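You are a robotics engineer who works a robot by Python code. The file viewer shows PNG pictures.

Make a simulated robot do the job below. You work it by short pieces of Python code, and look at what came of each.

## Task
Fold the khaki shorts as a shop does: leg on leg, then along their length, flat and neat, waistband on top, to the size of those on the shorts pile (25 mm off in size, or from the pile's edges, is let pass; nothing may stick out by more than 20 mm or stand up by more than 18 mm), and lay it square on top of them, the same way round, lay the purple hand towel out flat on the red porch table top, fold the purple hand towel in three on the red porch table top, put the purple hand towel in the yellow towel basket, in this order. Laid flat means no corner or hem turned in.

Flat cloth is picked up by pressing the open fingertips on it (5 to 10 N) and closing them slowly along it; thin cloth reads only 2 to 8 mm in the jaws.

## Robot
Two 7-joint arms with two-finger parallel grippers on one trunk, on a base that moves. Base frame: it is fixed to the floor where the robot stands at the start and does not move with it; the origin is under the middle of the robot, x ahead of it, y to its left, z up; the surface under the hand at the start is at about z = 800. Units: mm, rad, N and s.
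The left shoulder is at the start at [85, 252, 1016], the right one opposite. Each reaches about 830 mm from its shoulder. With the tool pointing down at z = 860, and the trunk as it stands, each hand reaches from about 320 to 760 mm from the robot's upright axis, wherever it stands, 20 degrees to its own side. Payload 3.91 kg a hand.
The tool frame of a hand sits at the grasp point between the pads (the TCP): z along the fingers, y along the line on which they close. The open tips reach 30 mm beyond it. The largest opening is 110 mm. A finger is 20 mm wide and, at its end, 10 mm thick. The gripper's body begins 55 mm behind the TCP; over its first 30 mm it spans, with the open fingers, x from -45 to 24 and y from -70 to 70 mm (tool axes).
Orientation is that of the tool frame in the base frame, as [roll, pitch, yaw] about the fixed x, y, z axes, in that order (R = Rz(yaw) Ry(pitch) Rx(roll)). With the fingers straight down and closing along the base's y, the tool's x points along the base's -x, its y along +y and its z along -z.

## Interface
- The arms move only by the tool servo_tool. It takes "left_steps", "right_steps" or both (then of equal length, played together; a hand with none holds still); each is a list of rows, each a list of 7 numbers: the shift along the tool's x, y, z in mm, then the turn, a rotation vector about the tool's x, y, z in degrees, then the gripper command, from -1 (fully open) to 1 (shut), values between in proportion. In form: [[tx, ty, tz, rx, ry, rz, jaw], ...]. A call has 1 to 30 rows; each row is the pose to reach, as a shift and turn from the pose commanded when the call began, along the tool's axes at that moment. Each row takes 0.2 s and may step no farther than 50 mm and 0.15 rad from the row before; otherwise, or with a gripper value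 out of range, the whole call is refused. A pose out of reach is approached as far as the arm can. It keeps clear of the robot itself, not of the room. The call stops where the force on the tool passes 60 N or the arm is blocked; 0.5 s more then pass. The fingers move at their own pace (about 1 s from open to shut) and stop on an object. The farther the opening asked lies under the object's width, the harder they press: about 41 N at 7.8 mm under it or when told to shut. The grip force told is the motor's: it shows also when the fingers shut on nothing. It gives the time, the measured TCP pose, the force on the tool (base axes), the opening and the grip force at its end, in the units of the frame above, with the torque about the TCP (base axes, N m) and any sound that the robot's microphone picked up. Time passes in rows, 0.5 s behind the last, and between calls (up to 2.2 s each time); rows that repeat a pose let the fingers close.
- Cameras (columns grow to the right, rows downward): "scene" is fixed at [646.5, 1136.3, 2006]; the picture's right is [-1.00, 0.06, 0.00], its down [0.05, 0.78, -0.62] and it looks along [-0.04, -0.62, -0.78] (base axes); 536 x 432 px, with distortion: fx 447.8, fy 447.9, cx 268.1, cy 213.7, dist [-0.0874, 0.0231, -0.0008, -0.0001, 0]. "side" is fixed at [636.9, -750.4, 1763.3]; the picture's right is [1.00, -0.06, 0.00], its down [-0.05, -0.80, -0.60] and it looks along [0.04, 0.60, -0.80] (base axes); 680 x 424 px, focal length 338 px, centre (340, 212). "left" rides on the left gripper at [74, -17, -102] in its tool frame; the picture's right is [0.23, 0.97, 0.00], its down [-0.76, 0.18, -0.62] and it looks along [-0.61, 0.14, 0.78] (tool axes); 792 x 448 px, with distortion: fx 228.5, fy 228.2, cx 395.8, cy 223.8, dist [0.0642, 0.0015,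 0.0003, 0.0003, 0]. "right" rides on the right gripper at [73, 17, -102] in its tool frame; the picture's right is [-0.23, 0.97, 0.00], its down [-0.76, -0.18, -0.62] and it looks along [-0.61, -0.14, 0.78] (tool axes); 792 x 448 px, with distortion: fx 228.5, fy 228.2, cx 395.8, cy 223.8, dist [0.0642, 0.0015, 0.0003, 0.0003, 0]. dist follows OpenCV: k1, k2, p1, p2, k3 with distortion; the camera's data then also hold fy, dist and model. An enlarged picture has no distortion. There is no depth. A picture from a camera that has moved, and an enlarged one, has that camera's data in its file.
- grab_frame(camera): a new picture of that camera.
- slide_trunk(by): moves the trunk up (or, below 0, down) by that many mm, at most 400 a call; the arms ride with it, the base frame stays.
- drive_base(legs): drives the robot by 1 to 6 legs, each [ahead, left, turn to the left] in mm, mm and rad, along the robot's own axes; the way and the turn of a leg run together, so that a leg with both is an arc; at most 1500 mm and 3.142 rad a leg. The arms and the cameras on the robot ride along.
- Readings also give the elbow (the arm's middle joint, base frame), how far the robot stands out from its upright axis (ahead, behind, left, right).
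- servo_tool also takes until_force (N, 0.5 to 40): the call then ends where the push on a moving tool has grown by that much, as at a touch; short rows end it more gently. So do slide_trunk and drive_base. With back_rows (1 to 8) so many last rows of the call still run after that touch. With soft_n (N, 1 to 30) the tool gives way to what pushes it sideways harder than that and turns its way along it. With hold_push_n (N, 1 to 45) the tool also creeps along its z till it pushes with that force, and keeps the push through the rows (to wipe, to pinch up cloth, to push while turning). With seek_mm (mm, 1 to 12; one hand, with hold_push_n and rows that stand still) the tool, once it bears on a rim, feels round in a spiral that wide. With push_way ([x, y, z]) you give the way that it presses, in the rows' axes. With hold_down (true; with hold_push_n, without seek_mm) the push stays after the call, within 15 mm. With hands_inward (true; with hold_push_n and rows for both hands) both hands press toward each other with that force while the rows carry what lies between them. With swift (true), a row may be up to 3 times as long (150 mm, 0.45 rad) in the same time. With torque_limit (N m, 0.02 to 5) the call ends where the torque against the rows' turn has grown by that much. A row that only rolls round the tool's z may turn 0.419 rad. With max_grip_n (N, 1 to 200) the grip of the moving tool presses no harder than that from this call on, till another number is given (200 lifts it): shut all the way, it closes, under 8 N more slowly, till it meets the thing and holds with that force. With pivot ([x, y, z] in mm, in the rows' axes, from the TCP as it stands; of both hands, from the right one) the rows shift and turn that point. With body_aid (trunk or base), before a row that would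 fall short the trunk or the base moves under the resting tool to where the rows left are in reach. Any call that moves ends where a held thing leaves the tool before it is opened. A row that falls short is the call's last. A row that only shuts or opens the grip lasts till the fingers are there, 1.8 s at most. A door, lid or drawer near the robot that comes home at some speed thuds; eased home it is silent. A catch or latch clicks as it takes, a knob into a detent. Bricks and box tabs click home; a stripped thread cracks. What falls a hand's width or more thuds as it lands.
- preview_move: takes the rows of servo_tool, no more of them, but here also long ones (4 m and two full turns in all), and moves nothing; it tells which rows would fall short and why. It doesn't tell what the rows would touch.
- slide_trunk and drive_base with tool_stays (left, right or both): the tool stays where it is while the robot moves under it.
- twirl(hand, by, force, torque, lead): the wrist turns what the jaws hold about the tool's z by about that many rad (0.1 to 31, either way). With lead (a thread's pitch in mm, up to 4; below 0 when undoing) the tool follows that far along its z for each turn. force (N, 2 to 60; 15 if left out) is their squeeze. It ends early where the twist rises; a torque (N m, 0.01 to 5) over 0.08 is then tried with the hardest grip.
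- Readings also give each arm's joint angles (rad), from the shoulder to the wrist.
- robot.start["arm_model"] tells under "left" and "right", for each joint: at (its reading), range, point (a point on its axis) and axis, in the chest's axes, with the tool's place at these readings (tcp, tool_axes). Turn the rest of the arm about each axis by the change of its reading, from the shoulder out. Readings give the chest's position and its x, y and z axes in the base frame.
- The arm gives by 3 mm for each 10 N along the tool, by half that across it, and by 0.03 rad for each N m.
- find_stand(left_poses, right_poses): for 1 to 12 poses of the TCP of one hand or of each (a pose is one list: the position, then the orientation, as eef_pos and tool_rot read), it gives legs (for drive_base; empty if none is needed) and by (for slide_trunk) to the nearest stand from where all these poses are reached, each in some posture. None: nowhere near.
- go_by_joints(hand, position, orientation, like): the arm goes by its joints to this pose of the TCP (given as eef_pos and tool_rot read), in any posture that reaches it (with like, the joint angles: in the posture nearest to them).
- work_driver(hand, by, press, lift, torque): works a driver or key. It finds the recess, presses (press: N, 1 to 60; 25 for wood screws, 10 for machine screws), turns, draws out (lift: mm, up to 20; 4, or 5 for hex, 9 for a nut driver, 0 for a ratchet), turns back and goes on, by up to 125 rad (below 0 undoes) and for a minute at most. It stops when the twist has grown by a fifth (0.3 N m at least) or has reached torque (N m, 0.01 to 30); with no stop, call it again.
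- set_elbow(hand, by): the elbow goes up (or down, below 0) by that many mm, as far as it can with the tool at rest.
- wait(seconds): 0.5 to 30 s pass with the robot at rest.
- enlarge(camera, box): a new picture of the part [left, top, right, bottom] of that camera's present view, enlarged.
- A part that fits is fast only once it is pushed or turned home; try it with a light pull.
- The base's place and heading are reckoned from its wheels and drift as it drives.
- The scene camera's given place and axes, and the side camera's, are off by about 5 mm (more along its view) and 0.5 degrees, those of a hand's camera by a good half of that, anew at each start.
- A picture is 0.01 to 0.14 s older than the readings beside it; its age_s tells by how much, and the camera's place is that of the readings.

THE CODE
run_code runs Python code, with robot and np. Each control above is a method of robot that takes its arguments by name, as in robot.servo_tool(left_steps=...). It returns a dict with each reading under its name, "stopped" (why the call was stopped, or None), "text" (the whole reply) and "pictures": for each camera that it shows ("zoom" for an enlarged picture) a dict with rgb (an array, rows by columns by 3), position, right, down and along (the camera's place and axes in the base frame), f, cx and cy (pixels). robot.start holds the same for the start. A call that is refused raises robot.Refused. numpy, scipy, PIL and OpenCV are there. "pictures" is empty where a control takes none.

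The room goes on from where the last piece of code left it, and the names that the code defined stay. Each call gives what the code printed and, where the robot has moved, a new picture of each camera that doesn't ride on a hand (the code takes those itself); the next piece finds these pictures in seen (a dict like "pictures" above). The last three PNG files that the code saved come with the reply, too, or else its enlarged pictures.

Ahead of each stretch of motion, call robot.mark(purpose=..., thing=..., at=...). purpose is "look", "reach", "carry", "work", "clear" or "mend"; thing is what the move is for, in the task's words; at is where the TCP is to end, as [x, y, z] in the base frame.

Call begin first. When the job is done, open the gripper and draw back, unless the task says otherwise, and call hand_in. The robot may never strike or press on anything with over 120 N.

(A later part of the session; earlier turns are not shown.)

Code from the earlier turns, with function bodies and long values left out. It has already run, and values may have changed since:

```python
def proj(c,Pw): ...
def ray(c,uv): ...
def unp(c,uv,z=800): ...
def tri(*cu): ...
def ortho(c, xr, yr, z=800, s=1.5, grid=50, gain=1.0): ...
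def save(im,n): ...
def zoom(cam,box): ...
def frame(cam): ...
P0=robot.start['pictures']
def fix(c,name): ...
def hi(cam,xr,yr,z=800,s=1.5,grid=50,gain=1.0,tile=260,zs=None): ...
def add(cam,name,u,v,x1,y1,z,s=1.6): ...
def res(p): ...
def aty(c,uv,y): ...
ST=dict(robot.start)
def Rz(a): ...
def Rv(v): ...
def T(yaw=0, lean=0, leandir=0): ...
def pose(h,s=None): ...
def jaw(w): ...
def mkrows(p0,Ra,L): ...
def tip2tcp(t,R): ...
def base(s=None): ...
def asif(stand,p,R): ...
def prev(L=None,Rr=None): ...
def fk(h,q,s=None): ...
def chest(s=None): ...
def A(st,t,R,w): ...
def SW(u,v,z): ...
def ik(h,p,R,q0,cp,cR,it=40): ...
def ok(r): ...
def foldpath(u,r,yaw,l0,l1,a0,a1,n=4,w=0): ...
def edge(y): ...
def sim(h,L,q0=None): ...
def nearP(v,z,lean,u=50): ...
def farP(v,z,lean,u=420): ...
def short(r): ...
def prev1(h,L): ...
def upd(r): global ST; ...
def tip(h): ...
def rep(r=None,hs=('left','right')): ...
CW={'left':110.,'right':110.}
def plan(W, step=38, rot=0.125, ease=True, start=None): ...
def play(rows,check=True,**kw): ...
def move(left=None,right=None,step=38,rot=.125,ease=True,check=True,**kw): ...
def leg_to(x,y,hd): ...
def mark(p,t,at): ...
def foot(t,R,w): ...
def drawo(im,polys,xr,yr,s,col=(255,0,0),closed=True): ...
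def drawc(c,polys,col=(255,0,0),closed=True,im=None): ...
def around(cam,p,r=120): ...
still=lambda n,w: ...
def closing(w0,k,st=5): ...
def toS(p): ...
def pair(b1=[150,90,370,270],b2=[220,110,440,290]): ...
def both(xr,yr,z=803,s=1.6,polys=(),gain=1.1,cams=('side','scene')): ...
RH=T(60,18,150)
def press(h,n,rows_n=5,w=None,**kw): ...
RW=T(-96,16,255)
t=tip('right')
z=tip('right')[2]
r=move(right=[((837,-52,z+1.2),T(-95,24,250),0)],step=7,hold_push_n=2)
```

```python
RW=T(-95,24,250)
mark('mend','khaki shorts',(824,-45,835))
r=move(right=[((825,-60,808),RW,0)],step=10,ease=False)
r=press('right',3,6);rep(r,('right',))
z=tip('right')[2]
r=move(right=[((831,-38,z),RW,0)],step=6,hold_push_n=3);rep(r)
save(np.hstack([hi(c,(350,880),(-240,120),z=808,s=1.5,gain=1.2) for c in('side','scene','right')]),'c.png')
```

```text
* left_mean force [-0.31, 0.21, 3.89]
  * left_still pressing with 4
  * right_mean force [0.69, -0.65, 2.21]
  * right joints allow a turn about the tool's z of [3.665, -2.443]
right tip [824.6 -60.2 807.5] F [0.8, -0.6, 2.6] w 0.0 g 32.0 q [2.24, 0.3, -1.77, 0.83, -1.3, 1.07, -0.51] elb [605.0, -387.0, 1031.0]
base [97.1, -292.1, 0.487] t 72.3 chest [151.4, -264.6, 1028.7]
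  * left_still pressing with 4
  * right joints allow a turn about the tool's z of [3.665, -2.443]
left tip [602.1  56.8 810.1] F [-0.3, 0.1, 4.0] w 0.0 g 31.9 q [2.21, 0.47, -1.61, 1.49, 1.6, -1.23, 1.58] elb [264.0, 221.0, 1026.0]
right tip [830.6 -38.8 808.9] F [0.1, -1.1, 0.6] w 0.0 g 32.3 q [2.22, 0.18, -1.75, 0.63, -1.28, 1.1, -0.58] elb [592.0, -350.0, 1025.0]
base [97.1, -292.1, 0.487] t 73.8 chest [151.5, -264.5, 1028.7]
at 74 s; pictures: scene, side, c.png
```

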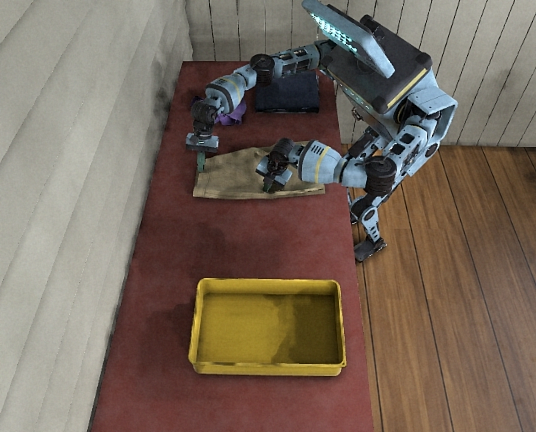

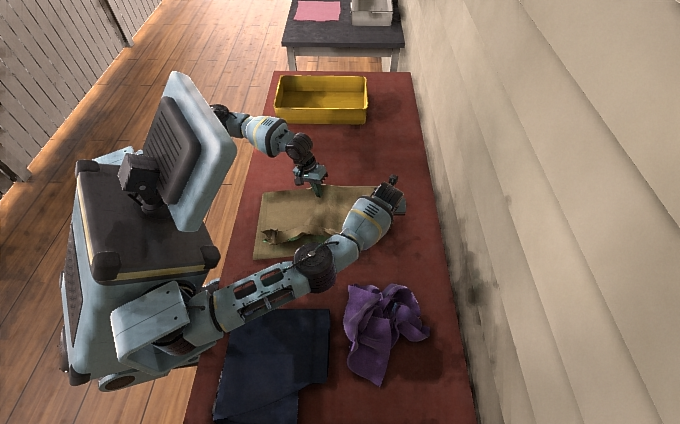

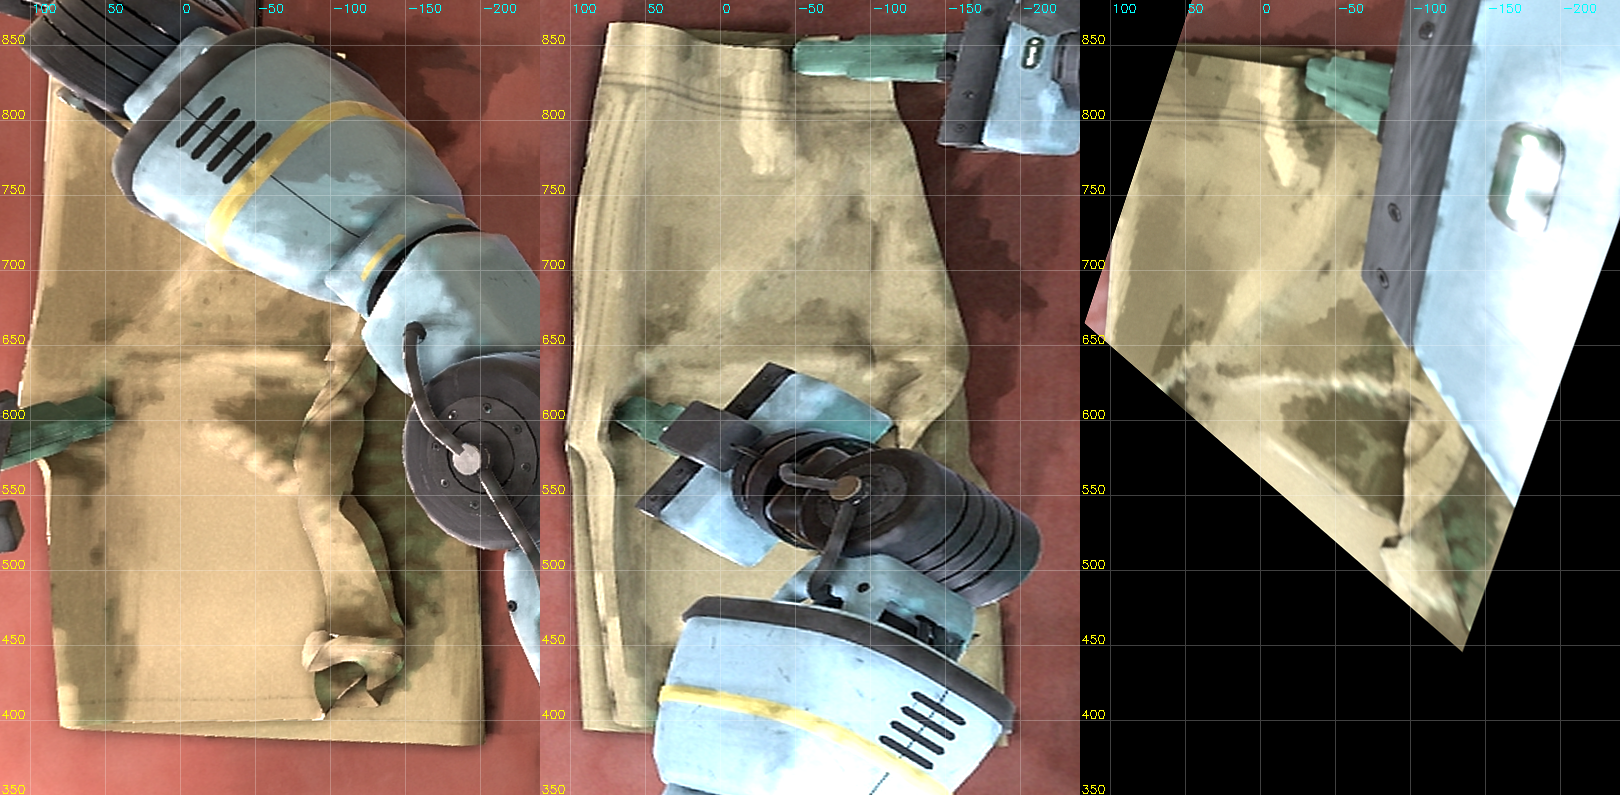

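```python
mark('mend','khaki shorts',(478,-58,838))
RI=T(-125,4,250)
t=tip('right')
r=move(right=[(t+[-4,-6,22],RW,0),((700,-100,875),T(-108,18,250),0),((560,-110,880),T(-120,10,250),0),((485,-62,845),RI,0),((478,-58,812),RI,0)],step=36)
r=press('left',9,4,hold_down=True)
r=press('right',2.5,6);rep(r)
z=tip('right')[2]
mark('mend','khaki shorts',(400,-152,838))
r=move(right=[((440,-102,z),RI,0),((408,-142,z),RI,0)],step=9,hold_push_n=2.5);rep(r)
save(np.hstack([hi(c,(330,680),(-240,120),z=808,s=1.5,gain=1.2) for c in('side','scene','right')]),'c.png')
save(np.vstack([frame('left')['rgb'],frame('right')['rgb']]),'a.png')
```

```text
* left_mean force [-3.4, 2.89, 8.42]
  * left_still pressing with 9
  * right_mean force [-0.13, -2.5, 7.47]
  * right joints allow a turn about the tool's z of [2.269, -4.014]
left tip [602.2  56.7 809.5] F [-2.6, 3.5, 8.6] w 0.0 g 31.8 q [2.21, 0.47, -1.61, 1.5, 1.59, -1.23, 1.58] elb [264.0, 221.0, 1025.0]
right tip [478.1 -58.9 823.2] F [-0.4, -2.3, 5.1] w 0.0 g 32.1 q [2.56, 0.16, -1.9, 1.8, -1.32, 1.19, 1.08] elb [572.0, -354.0, 1131.0]
base [97.1, -292.1, 0.487] t 79.7 chest [150.8, -264.7, 1028.7]
  * left_still pressing with 9
  * right joints allow a turn about the tool's z of [1.745, -4.363]
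left tip [602.8  56.4 809.5] F [-2.4, 1.2, 9.1] w 0.0 g 32.0 q [2.21, 0.47, -1.61, 1.49, 1.6, -1.23, 1.58] elb [265.0, 220.0, 1025.0]
right tip [ 409.1 -142.6  814.4] F [-0.1, -0.2, 0.1] w 0.0 g 31.9 q [2.61, 0.24, -1.89, 2.18, -1.37, 1.15, 1.36] elb [577.0, -384.0, 1146.0]
base [97.1, -292.1, 0.487] t 83.0 chest [151.1, -264.6, 1028.7]
at 83 s; pictures: scene, side, c.png, a.png
```

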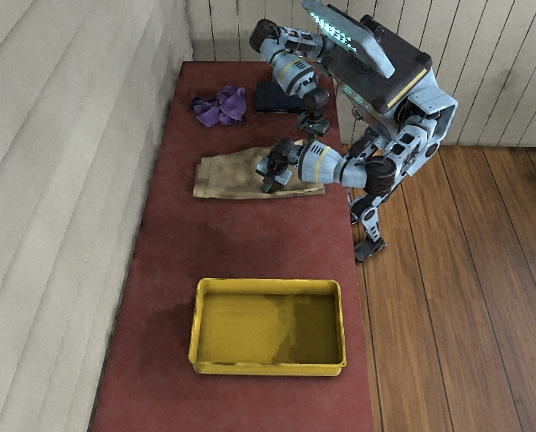

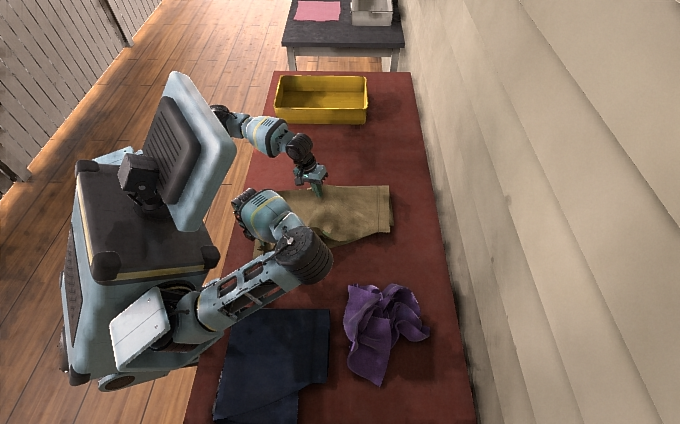

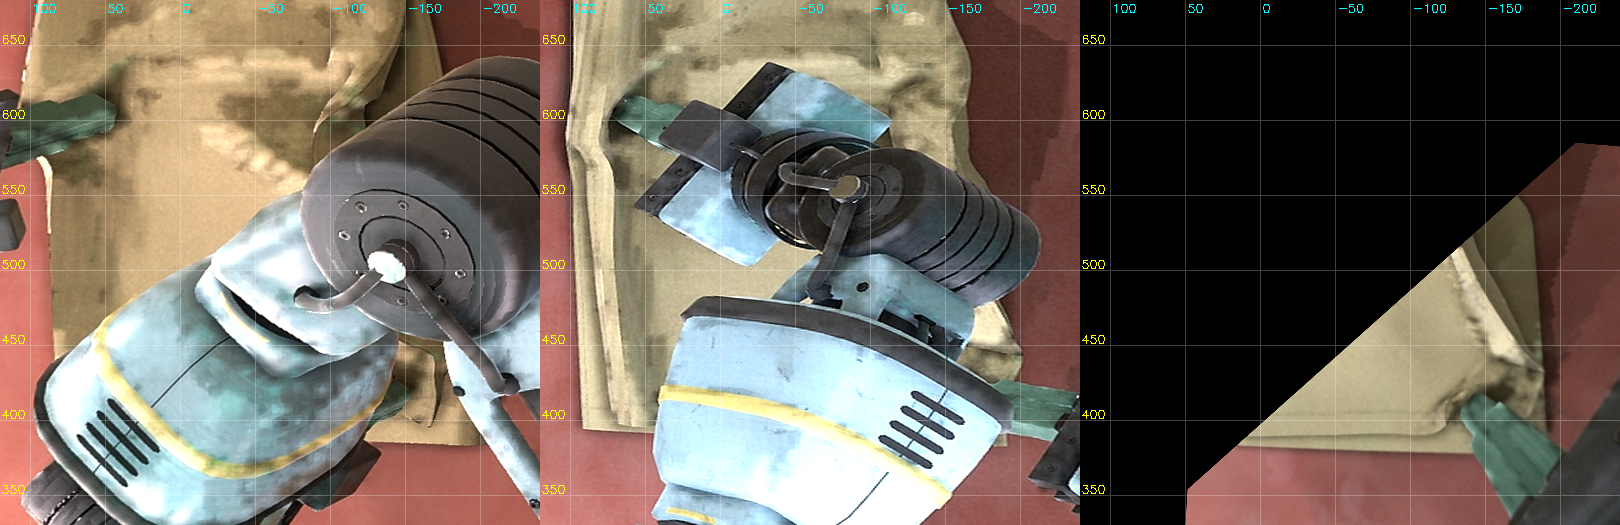

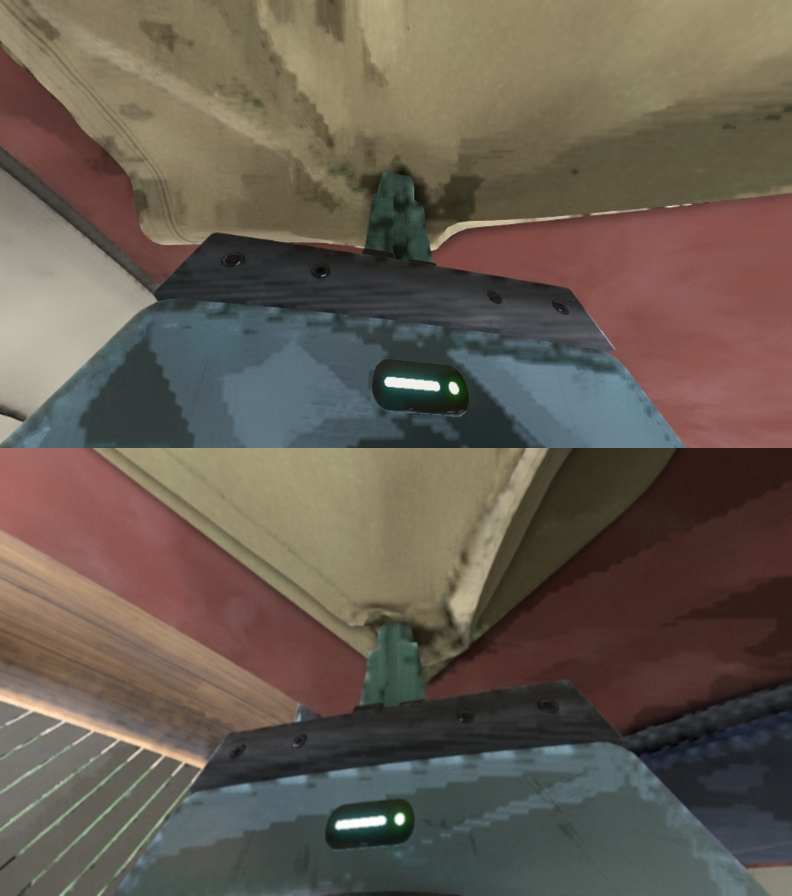

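```python
mark('mend','khaki shorts',(385,-215,880))
r=move(right=[((400,-154,809.5),RI,0),((384,-178,808.5),RI,0),((368,-204,808),RI,0)],step=9,ease=False,hold_push_n=1.5);rep(r)
r=move(right=[((372,-218,825),RI,0),((470,-250,880),T(-115,10,250),0)],step=30);rep(r)
save(np.hstack([hi(c,(330,680),(-260,120),z=808,s=1.4,gain=1.2) for c in('side','scene','right')]),'c.png')
save(np.vstack([frame('left')['rgb'],frame('right')['rgb']]),'a.png')
```

```text
* left_still pressing with 9
  * right joints allow a turn about the tool's z of [1.396, -4.538]
left tip [602.8  56.5 809.5] F [-2.4, 1.0, 9.3] w 0.0 g 32.1 q [2.21, 0.47, -1.61, 1.49, 1.6, -1.23, 1.58] elb [265.0, 220.0, 1025.0]
right tip [ 367.9 -204.2  804.2] F [-0.3, -0.5, -0.1] w 0.0 g 31.9 q [2.63, 0.28, -1.89, 2.45, -1.49, 1.11, 1.62] elb [578.0, -398.0, 1153.0]
base [97.1, -292.1, 0.487] t 85.4 chest [151.1, -264.6, 1028.7]
NOT RUN right hand would fall short: row 3, 4 (row 3: joint 4 at its end (1 is at the shoulder); short by 12.0 mm and 0.017 rad; another posture of the arm reaches the last pose; with body_aid the robot looks for a place from which the rows are in reach)
Traceback (most recent call last):
  File "code38", line 4, in <module>
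    r=move(right=[((372,-218,825),RI,0),((470,-250,880),T(-115,10,250),0)],step=30);rep(r)
  File "code13", line 56, in move
    return play(plan(W,step,rot,ease),check,**kw)
  File "code13", line 49, in play
    if short(pv): print('NOT RUN',pv['text']);raise RuntimeError('preview')
                                              ^^^^^^^^^^^^^^^^^^^^^^^^^^^^^
RuntimeError: preview
at 85 s; pictures: scene, side
```

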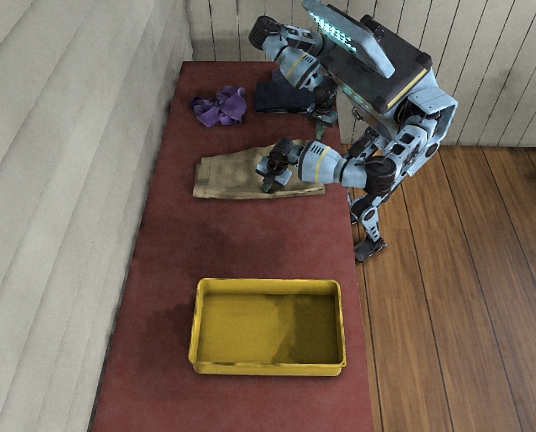

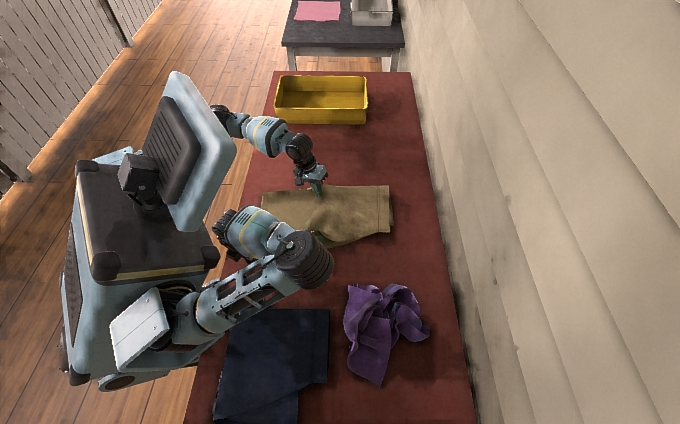

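```python
mark('mend','khaki shorts',(600,-170,910))
r=move(right=[((374,-204,828),RI,0),((440,-190,868),T(-120,2,250),0),((600,-170,880),T(-105,6,255),0)],step=32);rep(r)
save(np.hstack([hi(c,(330,700),(-260,120),z=808,s=1.4,gain=1.2) for c in('side','scene','right')]),'c.png')
save(np.vstack([frame('left')['rgb'],frame('right')['rgb']]),'a.png')
```

```text
* left_still pressing with 9
  * right joints allow a turn about the tool's z of [2.793, -3.316]
left tip [602.7  56.4 809.4] F [-1.5, 0.8, 9.5] w 0.0 g 31.3 q [2.21, 0.47, -1.61, 1.49, 1.6, -1.23, 1.58] elb [265.0, 221.0, 1025.0]
right tip [ 600.2 -170.4  880. ] F [-0.4, -0.6, 0.3] w 0.0 g 31.9 q [2.54, 0.61, -1.78, 1.86, -1.32, 1.4, 0.39] elb [603.0, -500.0, 1114.0]
base [97.1, -292.1, 0.487] t 87.8 chest [151.3, -264.8, 1028.5]
at 88 s; pictures: scene, side, c.png, a.png
```

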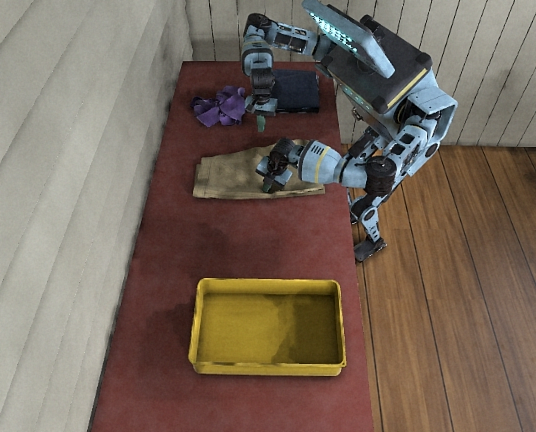

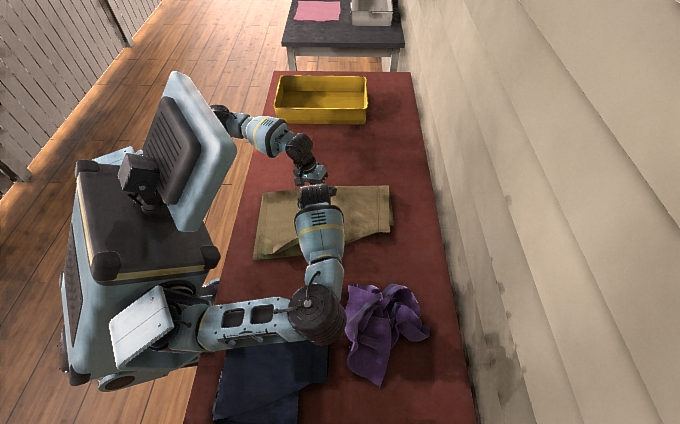

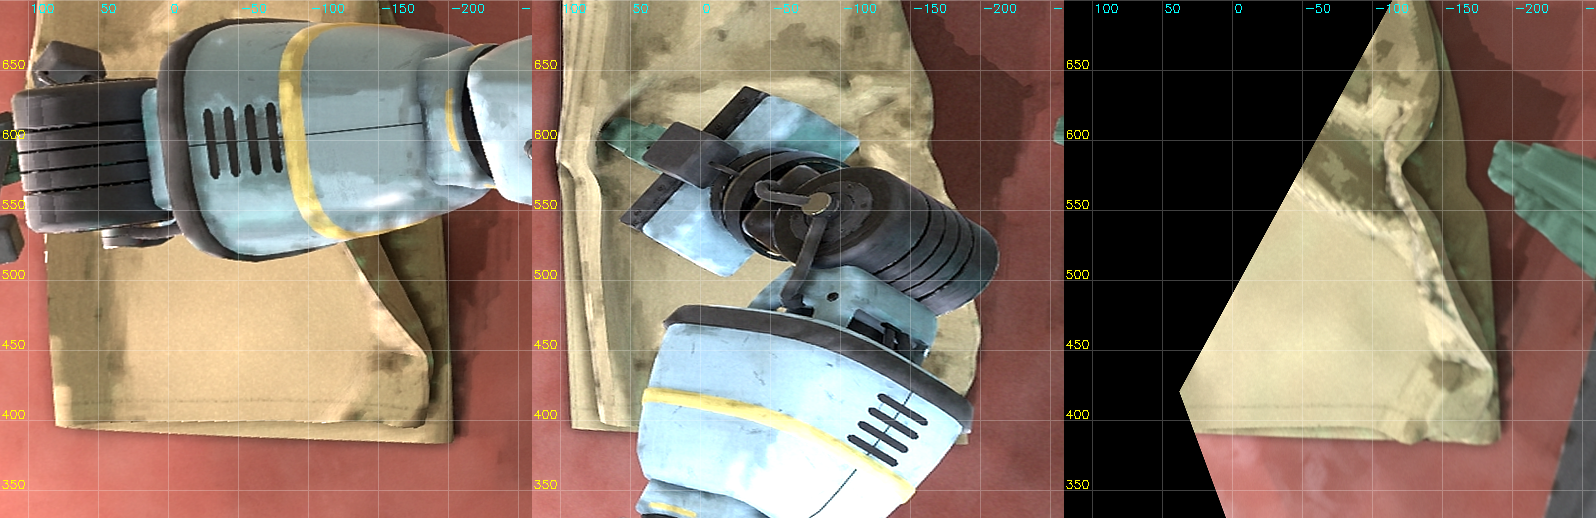

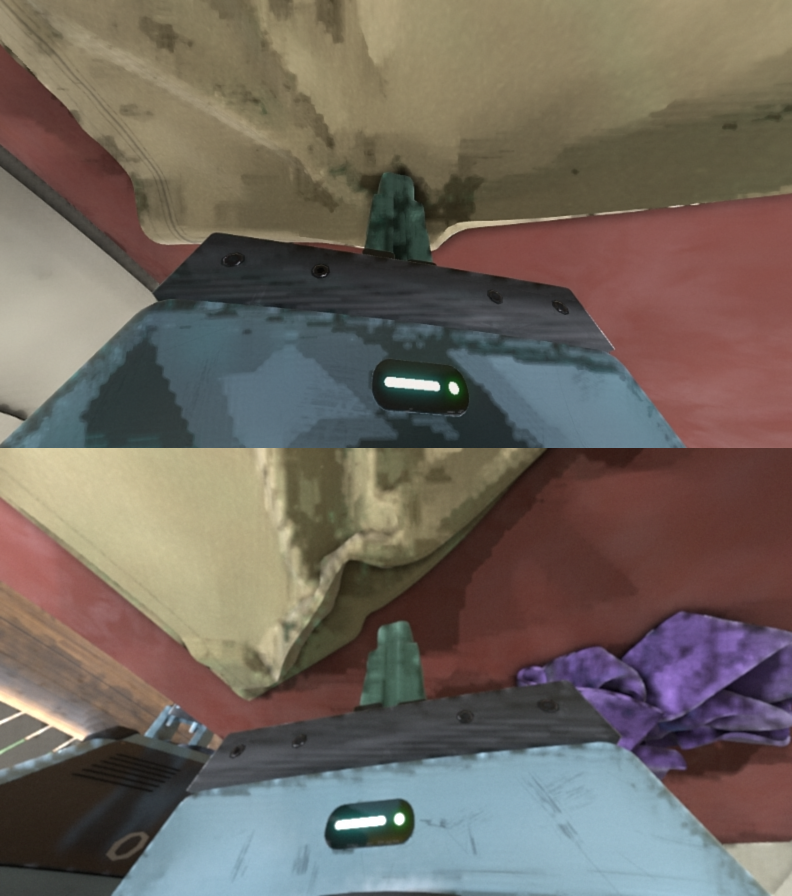

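```python
from scipy.spatial import cKDTree
def boxpts(x,y,z,d=12):
    g=np.meshgrid(*[np.linspace(a,b,max(2,int((b-a)/d)+1)) for a,b in(x,y,z)]);return np.stack(g,-1).reshape(-1,3)
def handpts(h,w=60):
    s=-17 if h=='left' else 17
    cyl=np.array([[r*np.cos(a),r*np.sin(a),z] for r,zs in((42,np.arange(-140,-110,12)),(55,np.arange(-245,-140,12))) for z in zs for a in np.arange(0,6.28,.3)])
    return np.vstack([boxpts((-10,10),(-w/2-15,w/2+15),(-55,30)),boxpts((-45,26),(-70,70),(-115,-55)),boxpts((58,104),(s-24,s+24),(-135,-88)),cyl])
def clear(Lp,Rp):
    a=handpts('left',Lp[2])@Lp[1].T+Lp[0];b=handpts('right',Rp[2])@Rp[1].T+Rp[0]
    return cKDTree(a).query(b)[0].min()
def minclear(rows):
    n=len(next(iter(rows.values())))
    L=rows.get('left') or [pose('left')+(CW['left'],)]*n;Rr=rows.get('right') or [pose('right')+(CW['right'],)]*n
    return round(min(clear(a,b) for a,b in zip(L,Rr)))
def lowest(h,p,R): 
    q=handpts(h);q=q[q[:,2]<-50];return (q@R.T+p)[:,2].min()
print('earlier touch',clear(pose('left')+(0,),(tip2tcp((478,-59,823),RI),RI,0)))
W1=[((570,-100,850),T(-100,18,260),36),((556,-78,826),T(-100,22,260),36),((553,-82,813),T(-100,22,260),36),((546,-130,811),T(-100,12,260),36),((540,-180,809),T(-100,6,260),36),((536,-215,810),T(-100,6,260),36),((545,-225,860),T(-100,6,260),36)]
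rows=plan({'right':W1},step=15);print(minclear(rows),len(rows['right']))
```

```text
earlier touch 2.5174337479200597
10 24
at 88 s; pictures: none, as the robot has not moved
```

```python
W1=[((572,-112,850),T(-100,24,265),36),((553,-85,828),T(-100,33,265),36),((550,-86,816),T(-100,33,265),36),((544,-130,813),T(-100,18,262),36),((538,-180,809),T(-100,8,260),36),((534,-218,809),T(-100,6,260),36),((560,-225,870),T(-100,6,260),36)]
rows=plan({'right':W1},step=17);c=minclear(rows);print(c,len(rows['right']))
if c>20:
    mark('mend','khaki shorts',(534,-218,840))
    r=play(rows);rep(r)
    save(np.hstack([hi(c,(330,700),(-260,120),z=808,s=1.4,gain=1.2) for c in('side','scene','right')]),'c.png')
    save(np.vstack([frame('left')['rgb'],frame('right')['rgb']]),'a.png')
```

```text
30 22
  * left_still pressing with 9
  * right joints allow a turn about the tool's z of [2.618, -3.316]
left tip [602.7  56.4 809.5] F [-0.9, 1.2, 8.8] w 0.0 g 31.8 q [2.21, 0.47, -1.61, 1.49, 1.6, -1.23, 1.58] elb [265.0, 221.0, 1025.0]
right tip [ 559.9 -224.6  870. ] F [-0.2, -0.4, 0.2] w 36.0 g 0.1 q [2.58, 0.77, -1.79, 2.13, -1.35, 1.38, 0.41] elb [596.0, -552.0, 1110.0]
base [97.1, -292.1, 0.487] t 92.7 chest [151.3, -264.5, 1027.5]
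at 93 s; pictures: scene, side, c.png, a.png
```

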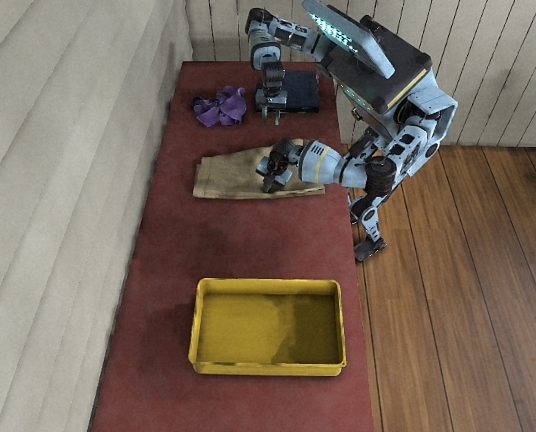

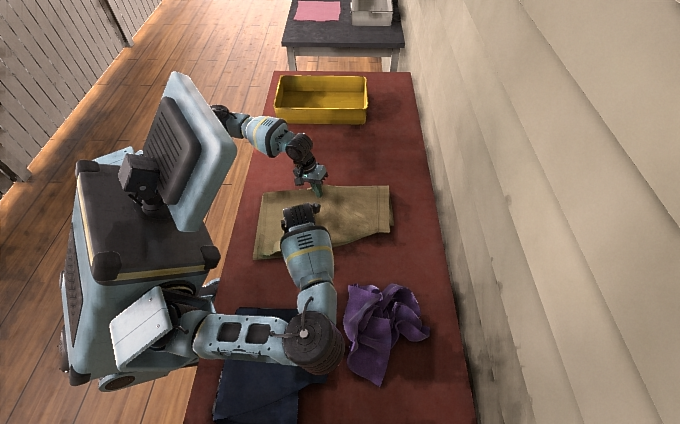

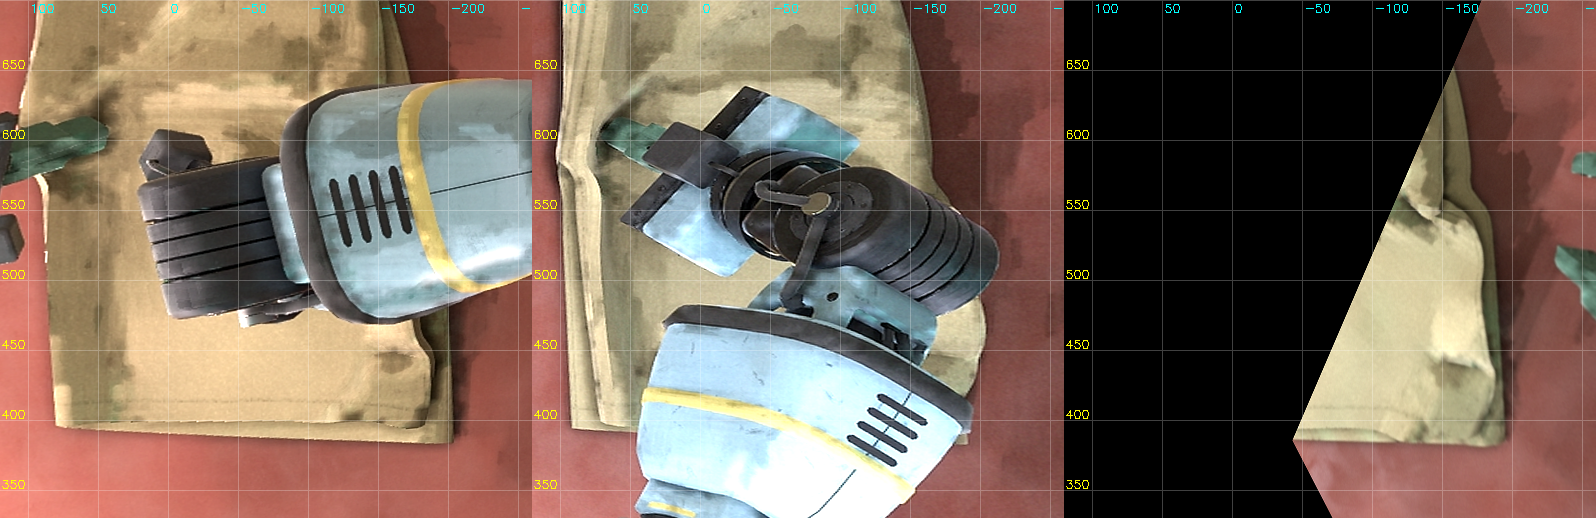

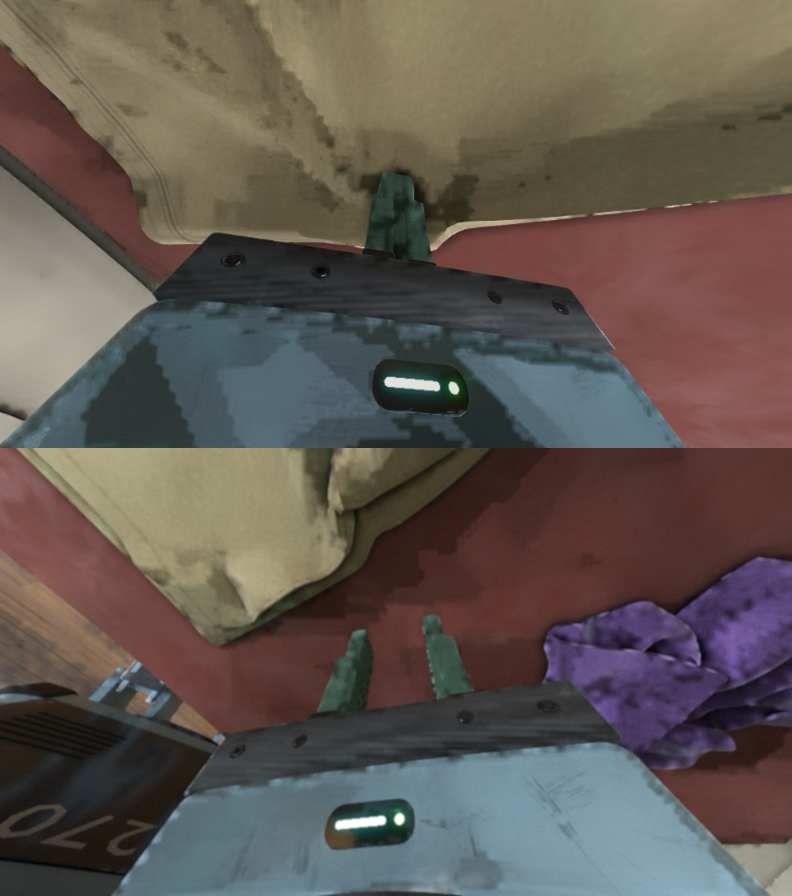

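```python
c=fix(P0['scene'],'scene')
for uv in[(193,50),(190,25)]:
    d=ray(c,uv)
    print('wall corner',[(c['position']+d*(x-c['position'][0])/d[0]).round() for x in(950,975,1000)])
mark('clear','khaki shorts',(575,85,940))
r=move(left=[((600,58,835),RH,0),((570,100,915),T(85,14,150),30)],right=[((565,-225,885),T(-97,6,260),40),((600,-220,925),T(-85,8,265),45)],step=30)
mark('reach','khaki shorts',(590,55,900))
r=upd(robot.drive_base(legs=[leg_to(10,-40,-3)]));rep(r)
xr,yr=(330,920),(-260,200)
save(both(xr,yr,z=807),'a.png')
save(both(xr,yr,z=807,cams=('left','right'),gain=1.3),'b.png')
```

```text
wall corner [array([  950., -1167.,   647.]), array([  975., -1358.,   534.]), array([ 1000., -1548.,   422.])]
wall corner [array([  950., -1192.,   784.]), array([  975., -1385.,   683.]), array([ 1000., -1578.,   581.])]
left tip [619.4  52.3 910.6] F [0.2, -0.4, 0.2] w 31.0 g 0.0 q [2.38, 0.55, -1.56, 1.47, 1.75, -1.47, 1.94] elb [402.0, 336.0, 1078.0]
right tip [ 482.5 -237.9  924.2] F [-0.2, -0.1, -0.1] w 43.0 g 0.0 q [2.61, 0.78, -1.72, 1.95, -1.24, 1.47, -0.02] elb [303.0, -524.0, 1121.0]
base [4.7, -45.9, -0.05] t 97.7 chest [73.4, -47.9, 1028.2]
at 98 s; pictures: scene, side, a.png, b.png
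```

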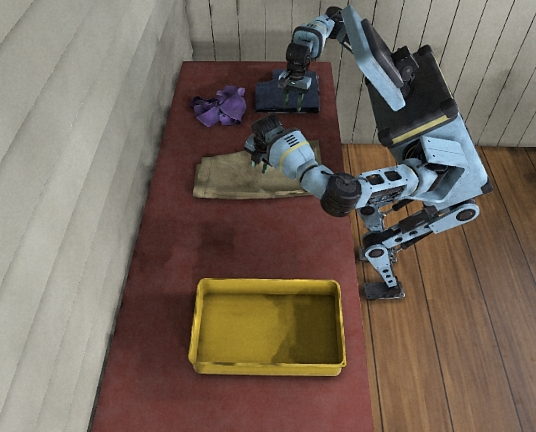

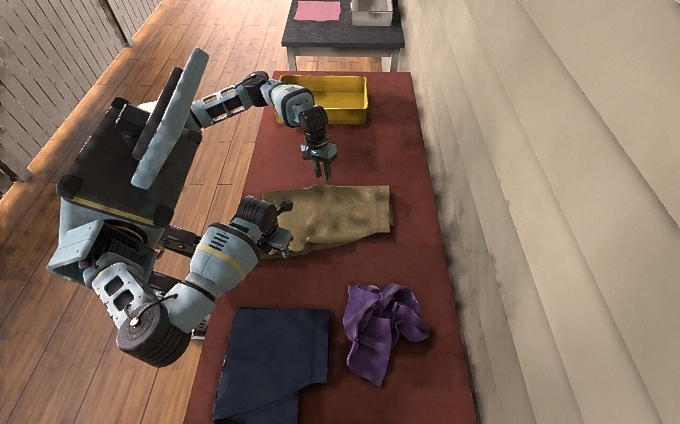

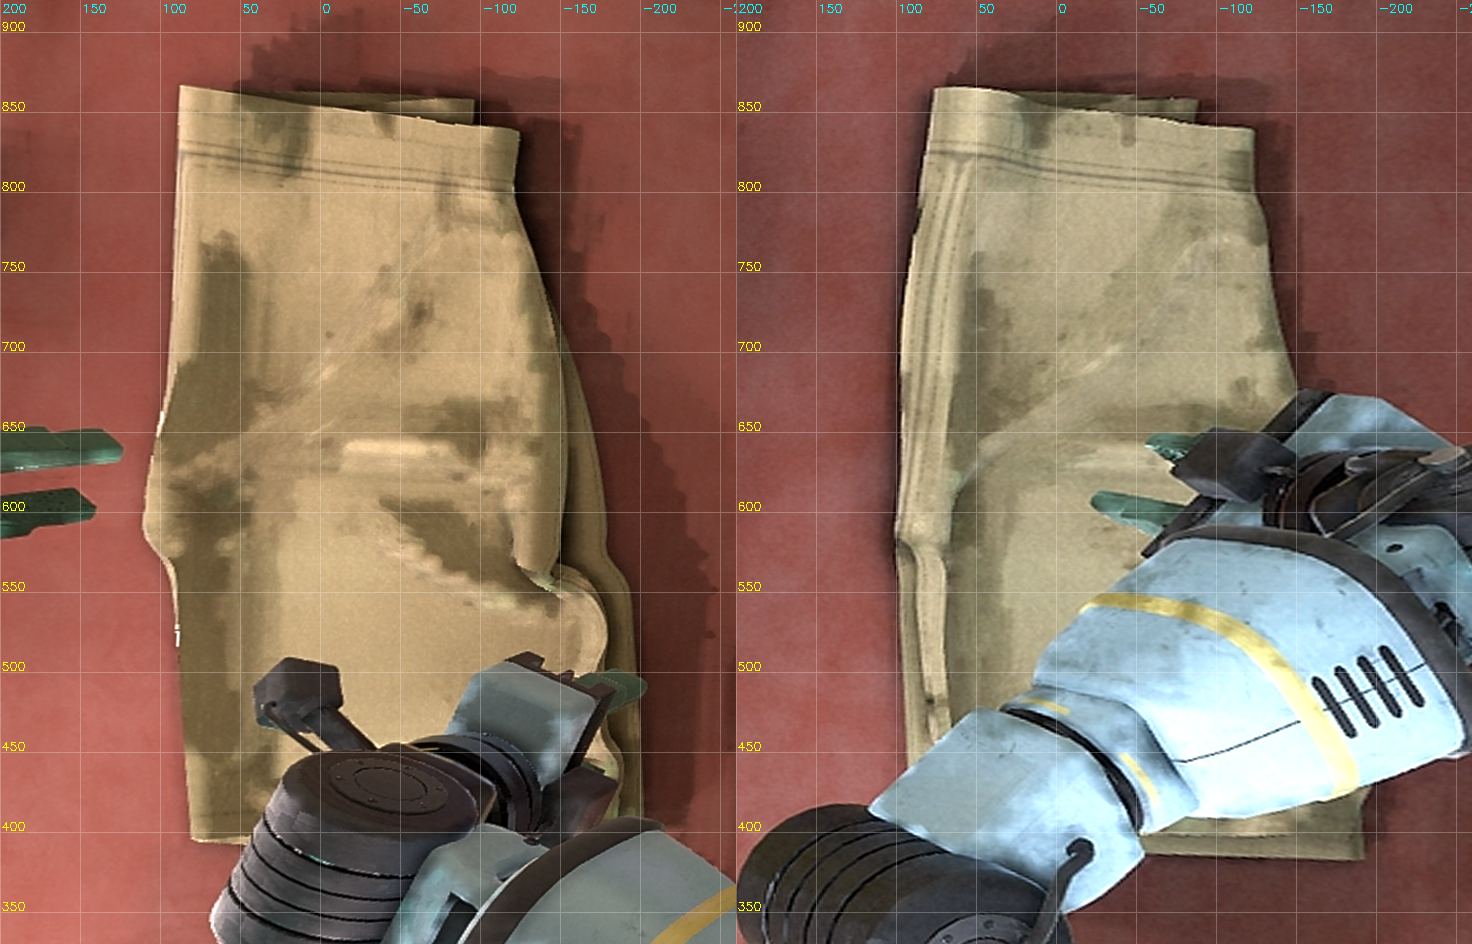

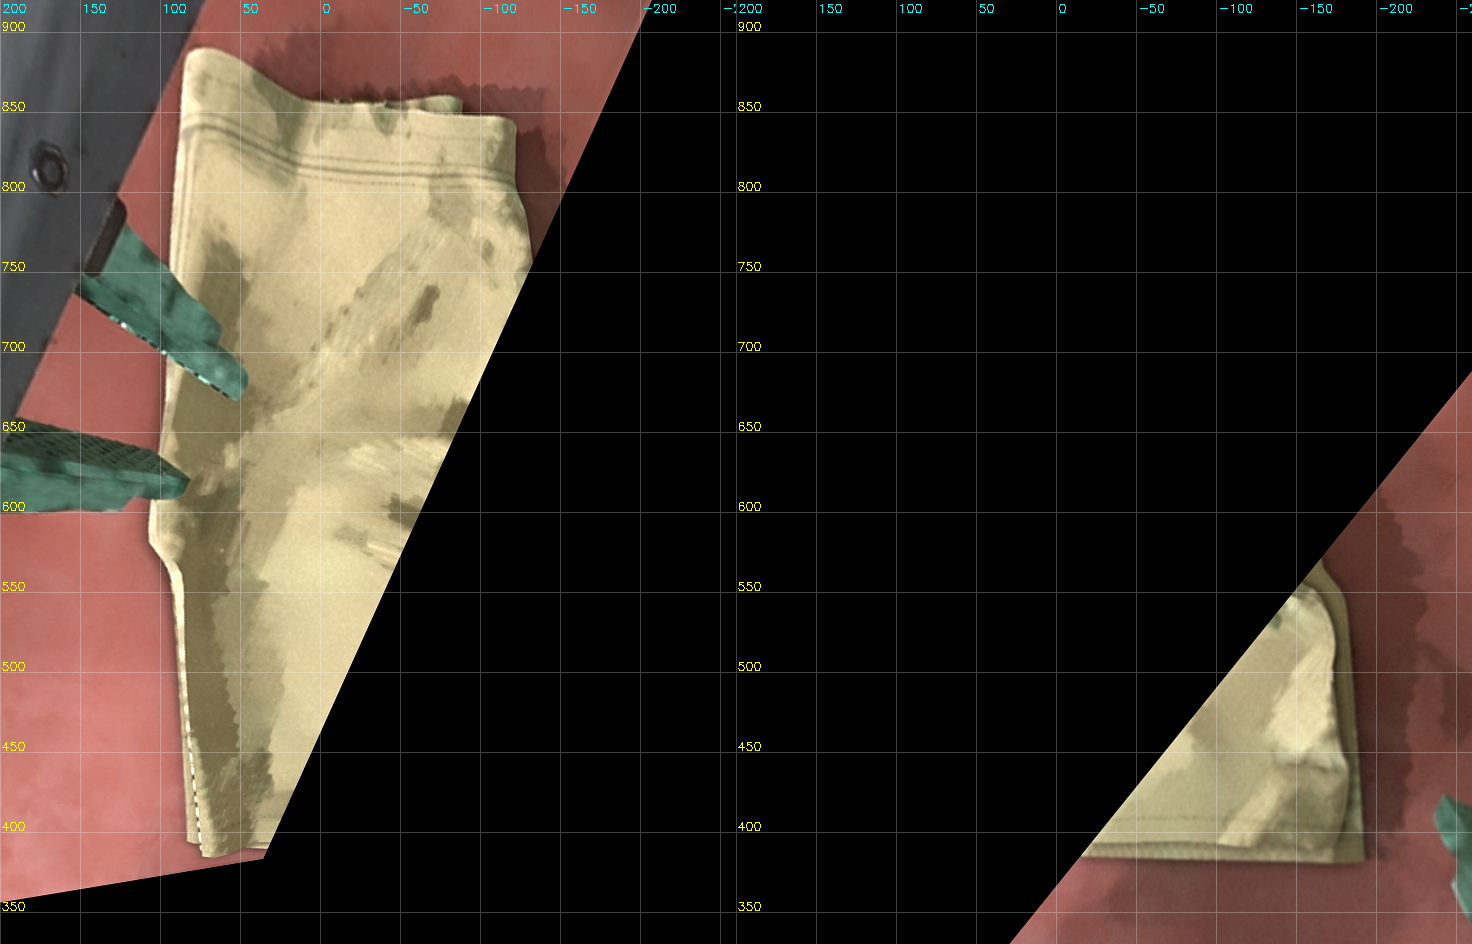

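```python
mark('mend','khaki shorts',(815,-110,870))
r=upd(robot.drive_base(legs=[leg_to(125,-30,0)]));rep(r)
RW=T(-92,22,195)
RW=Rv(np.array([0,-1,0])*16)@T(-92,4,268)
rows=plan({'left':[((660,85,915),T(70,12,110),45),((596,85,900),T(87,14,87),60)],'right':[((700,-165,905),T(-100,8,230),20),((812,-110,842),RW,0)]},step=34)
print(minclear(rows));r=play(rows);rep(r)
def footcheck(h,z=805,R_=70,s=4):
    t=tip(h);xr=(round(t[0]-R_),round(t[0]+R_));yr=(round(t[1]-R_),round(t[1]+R_))
    return drawo(hi(h,xr,yr,z=z,s=s,grid=25,gain=1.3),foot(t,pose(h)[1],ST[h+'_gripper_width']),xr,yr,s)
save(footcheck('right'),'a.png')
save(np.hstack([drawc(around(c,tip('right'),90),foot(tip('right'),pose('right')[1],0))[:424] for c in('scene','side')]),'b.png')
```

```text
left tip [734.5 100.4 909.9] F [0.1, -0.3, 0.3] w 31.0 g 0.1 q [2.38, 0.55, -1.56, 1.47, 1.75, -1.47, 1.94] elb [503.0, 372.0, 1078.0]
right tip [ 612.5 -196.2  923.8] F [-0.1, -0.1, 0.0] w 43.0 g 0.1 q [2.61, 0.78, -1.72, 1.95, -1.24, 1.47, -0.02] elb [447.0, -492.0, 1121.0]
base [124.8, -26.0, 0.007] t 99.3 chest [194.1, -27.9, 1028.0]
87
  * left joints allow a turn about the tool's z of [5.76, -0.175]
  * right joints allow a turn about the tool's z of [3.665, -2.269]
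left tip [596.2  85.1 900.4] F [0.0, -0.2, 0.0] w 59.9 g 0.0 q [2.4, 0.71, -1.54, 1.95, 1.88, -1.44, 2.77] elb [474.0, 419.0, 1078.0]
right tip [ 812.2 -110.   841.8] F [-0.5, -0.1, 0.1] w 0.0 g 31.9 q [2.35, 0.29, -1.77, 1.2, -1.54, 1.27, -0.62] elb [535.0, -345.0, 1069.0]
base [125.2, -25.9, 0.007] t 101.4 chest [193.9, -27.9, 1028.7]
at 101 s; pictures: scene, side, a.png, b.png
```

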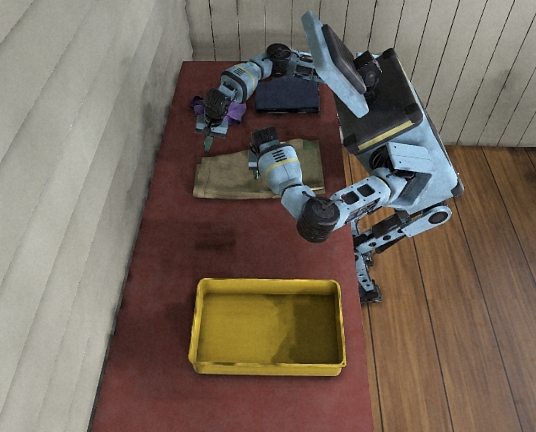

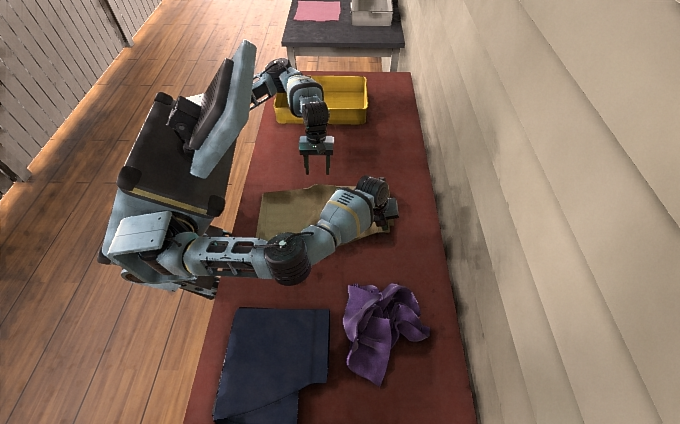

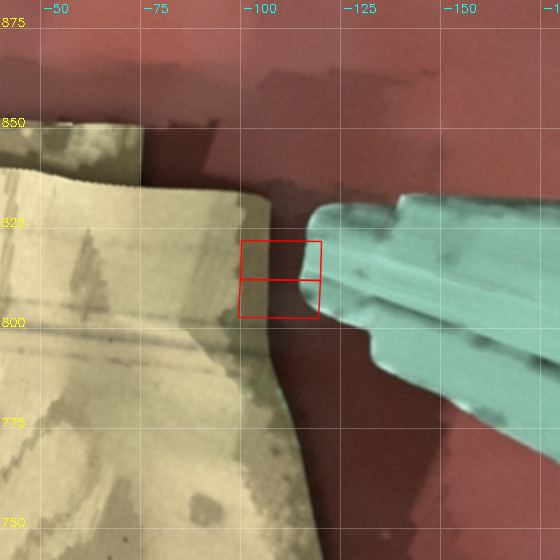

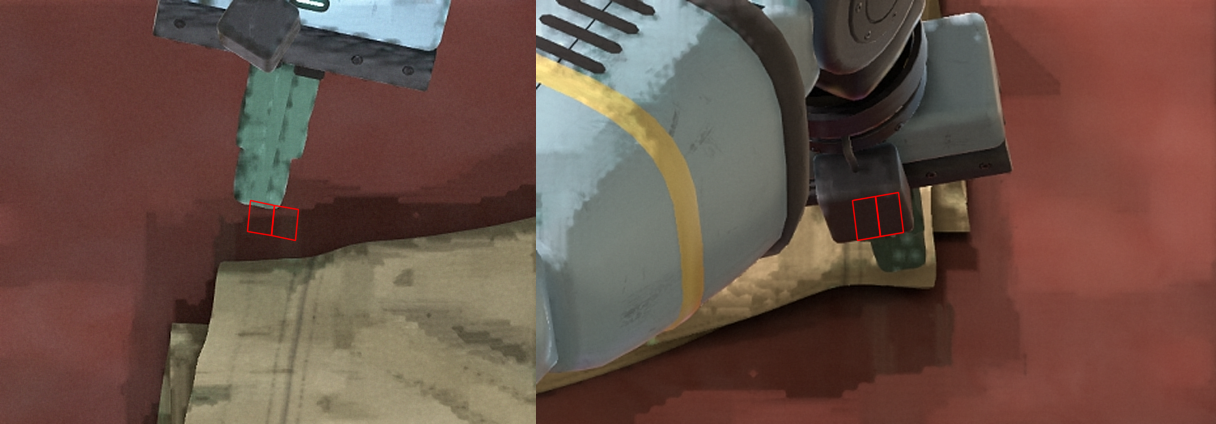

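```python
rep()
mark('mend','khaki shorts',(830,-87,835))
r=move(right=[((819,-100,822),RW,0),((820,-99,807),RW,0)],step=16)
r=press('right',4,6);rep(r,('right',))
z=tip('right')[2]
r=move(right=[((838,-87,z),Rz(3)@RW,0)],step=5,hold_push_n=4);rep(r,('right',))
save(footcheck('right',R_=90,s=3),'a.png')
save(both(xr,yr,z=807),'b.png')
```

```text
left tip [596.2  85.1 900.4] F [0.0, -0.2, 0.0] w 59.9 g 0.0 q [2.4, 0.71, -1.54, 1.95, 1.88, -1.44, 2.77] elb [474.0, 419.0, 1078.0]
right tip [ 812.2 -110.   841.8] F [-0.5, -0.1, 0.1] w 0.0 g 31.9 q [2.35, 0.29, -1.77, 1.2, -1.54, 1.27, -0.62] elb [535.0, -345.0, 1069.0]
base [125.2, -25.9, 0.007] t 101.4 chest [193.9, -27.9, 1028.7]
  * left_mean force [0.1, -0.2, 0.05]
  * right_mean force [-0.6, -0.4, 1.49]
  * right joints allow a turn about the tool's z of [3.665, -2.269]
right tip [821.2 -98.5 802.8] F [-1.3, -0.7, 3.2] w 0.0 g 31.4 q [2.29, 0.23, -1.78, 1.12, -1.57, 1.22, -0.64] elb [541.0, -327.0, 1047.0]
base [125.2, -25.9, 0.007] t 104.2 chest [193.6, -27.8, 1028.8]
  * right joints allow a turn about the tool's z of [3.665, -2.094]
right tip [837.5 -87.2 803.4] F [-1.3, -0.6, 2.1] w 0.0 g 31.7 q [2.26, 0.17, -1.77, 0.98, -1.55, 1.22, -0.76] elb [544.0, -305.0, 1040.0]
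base [125.2, -25.9, 0.007] t 106.1 chest [193.5, -27.9, 1028.8]
at 106 s; pictures: scene, side, a.png, b.png
```

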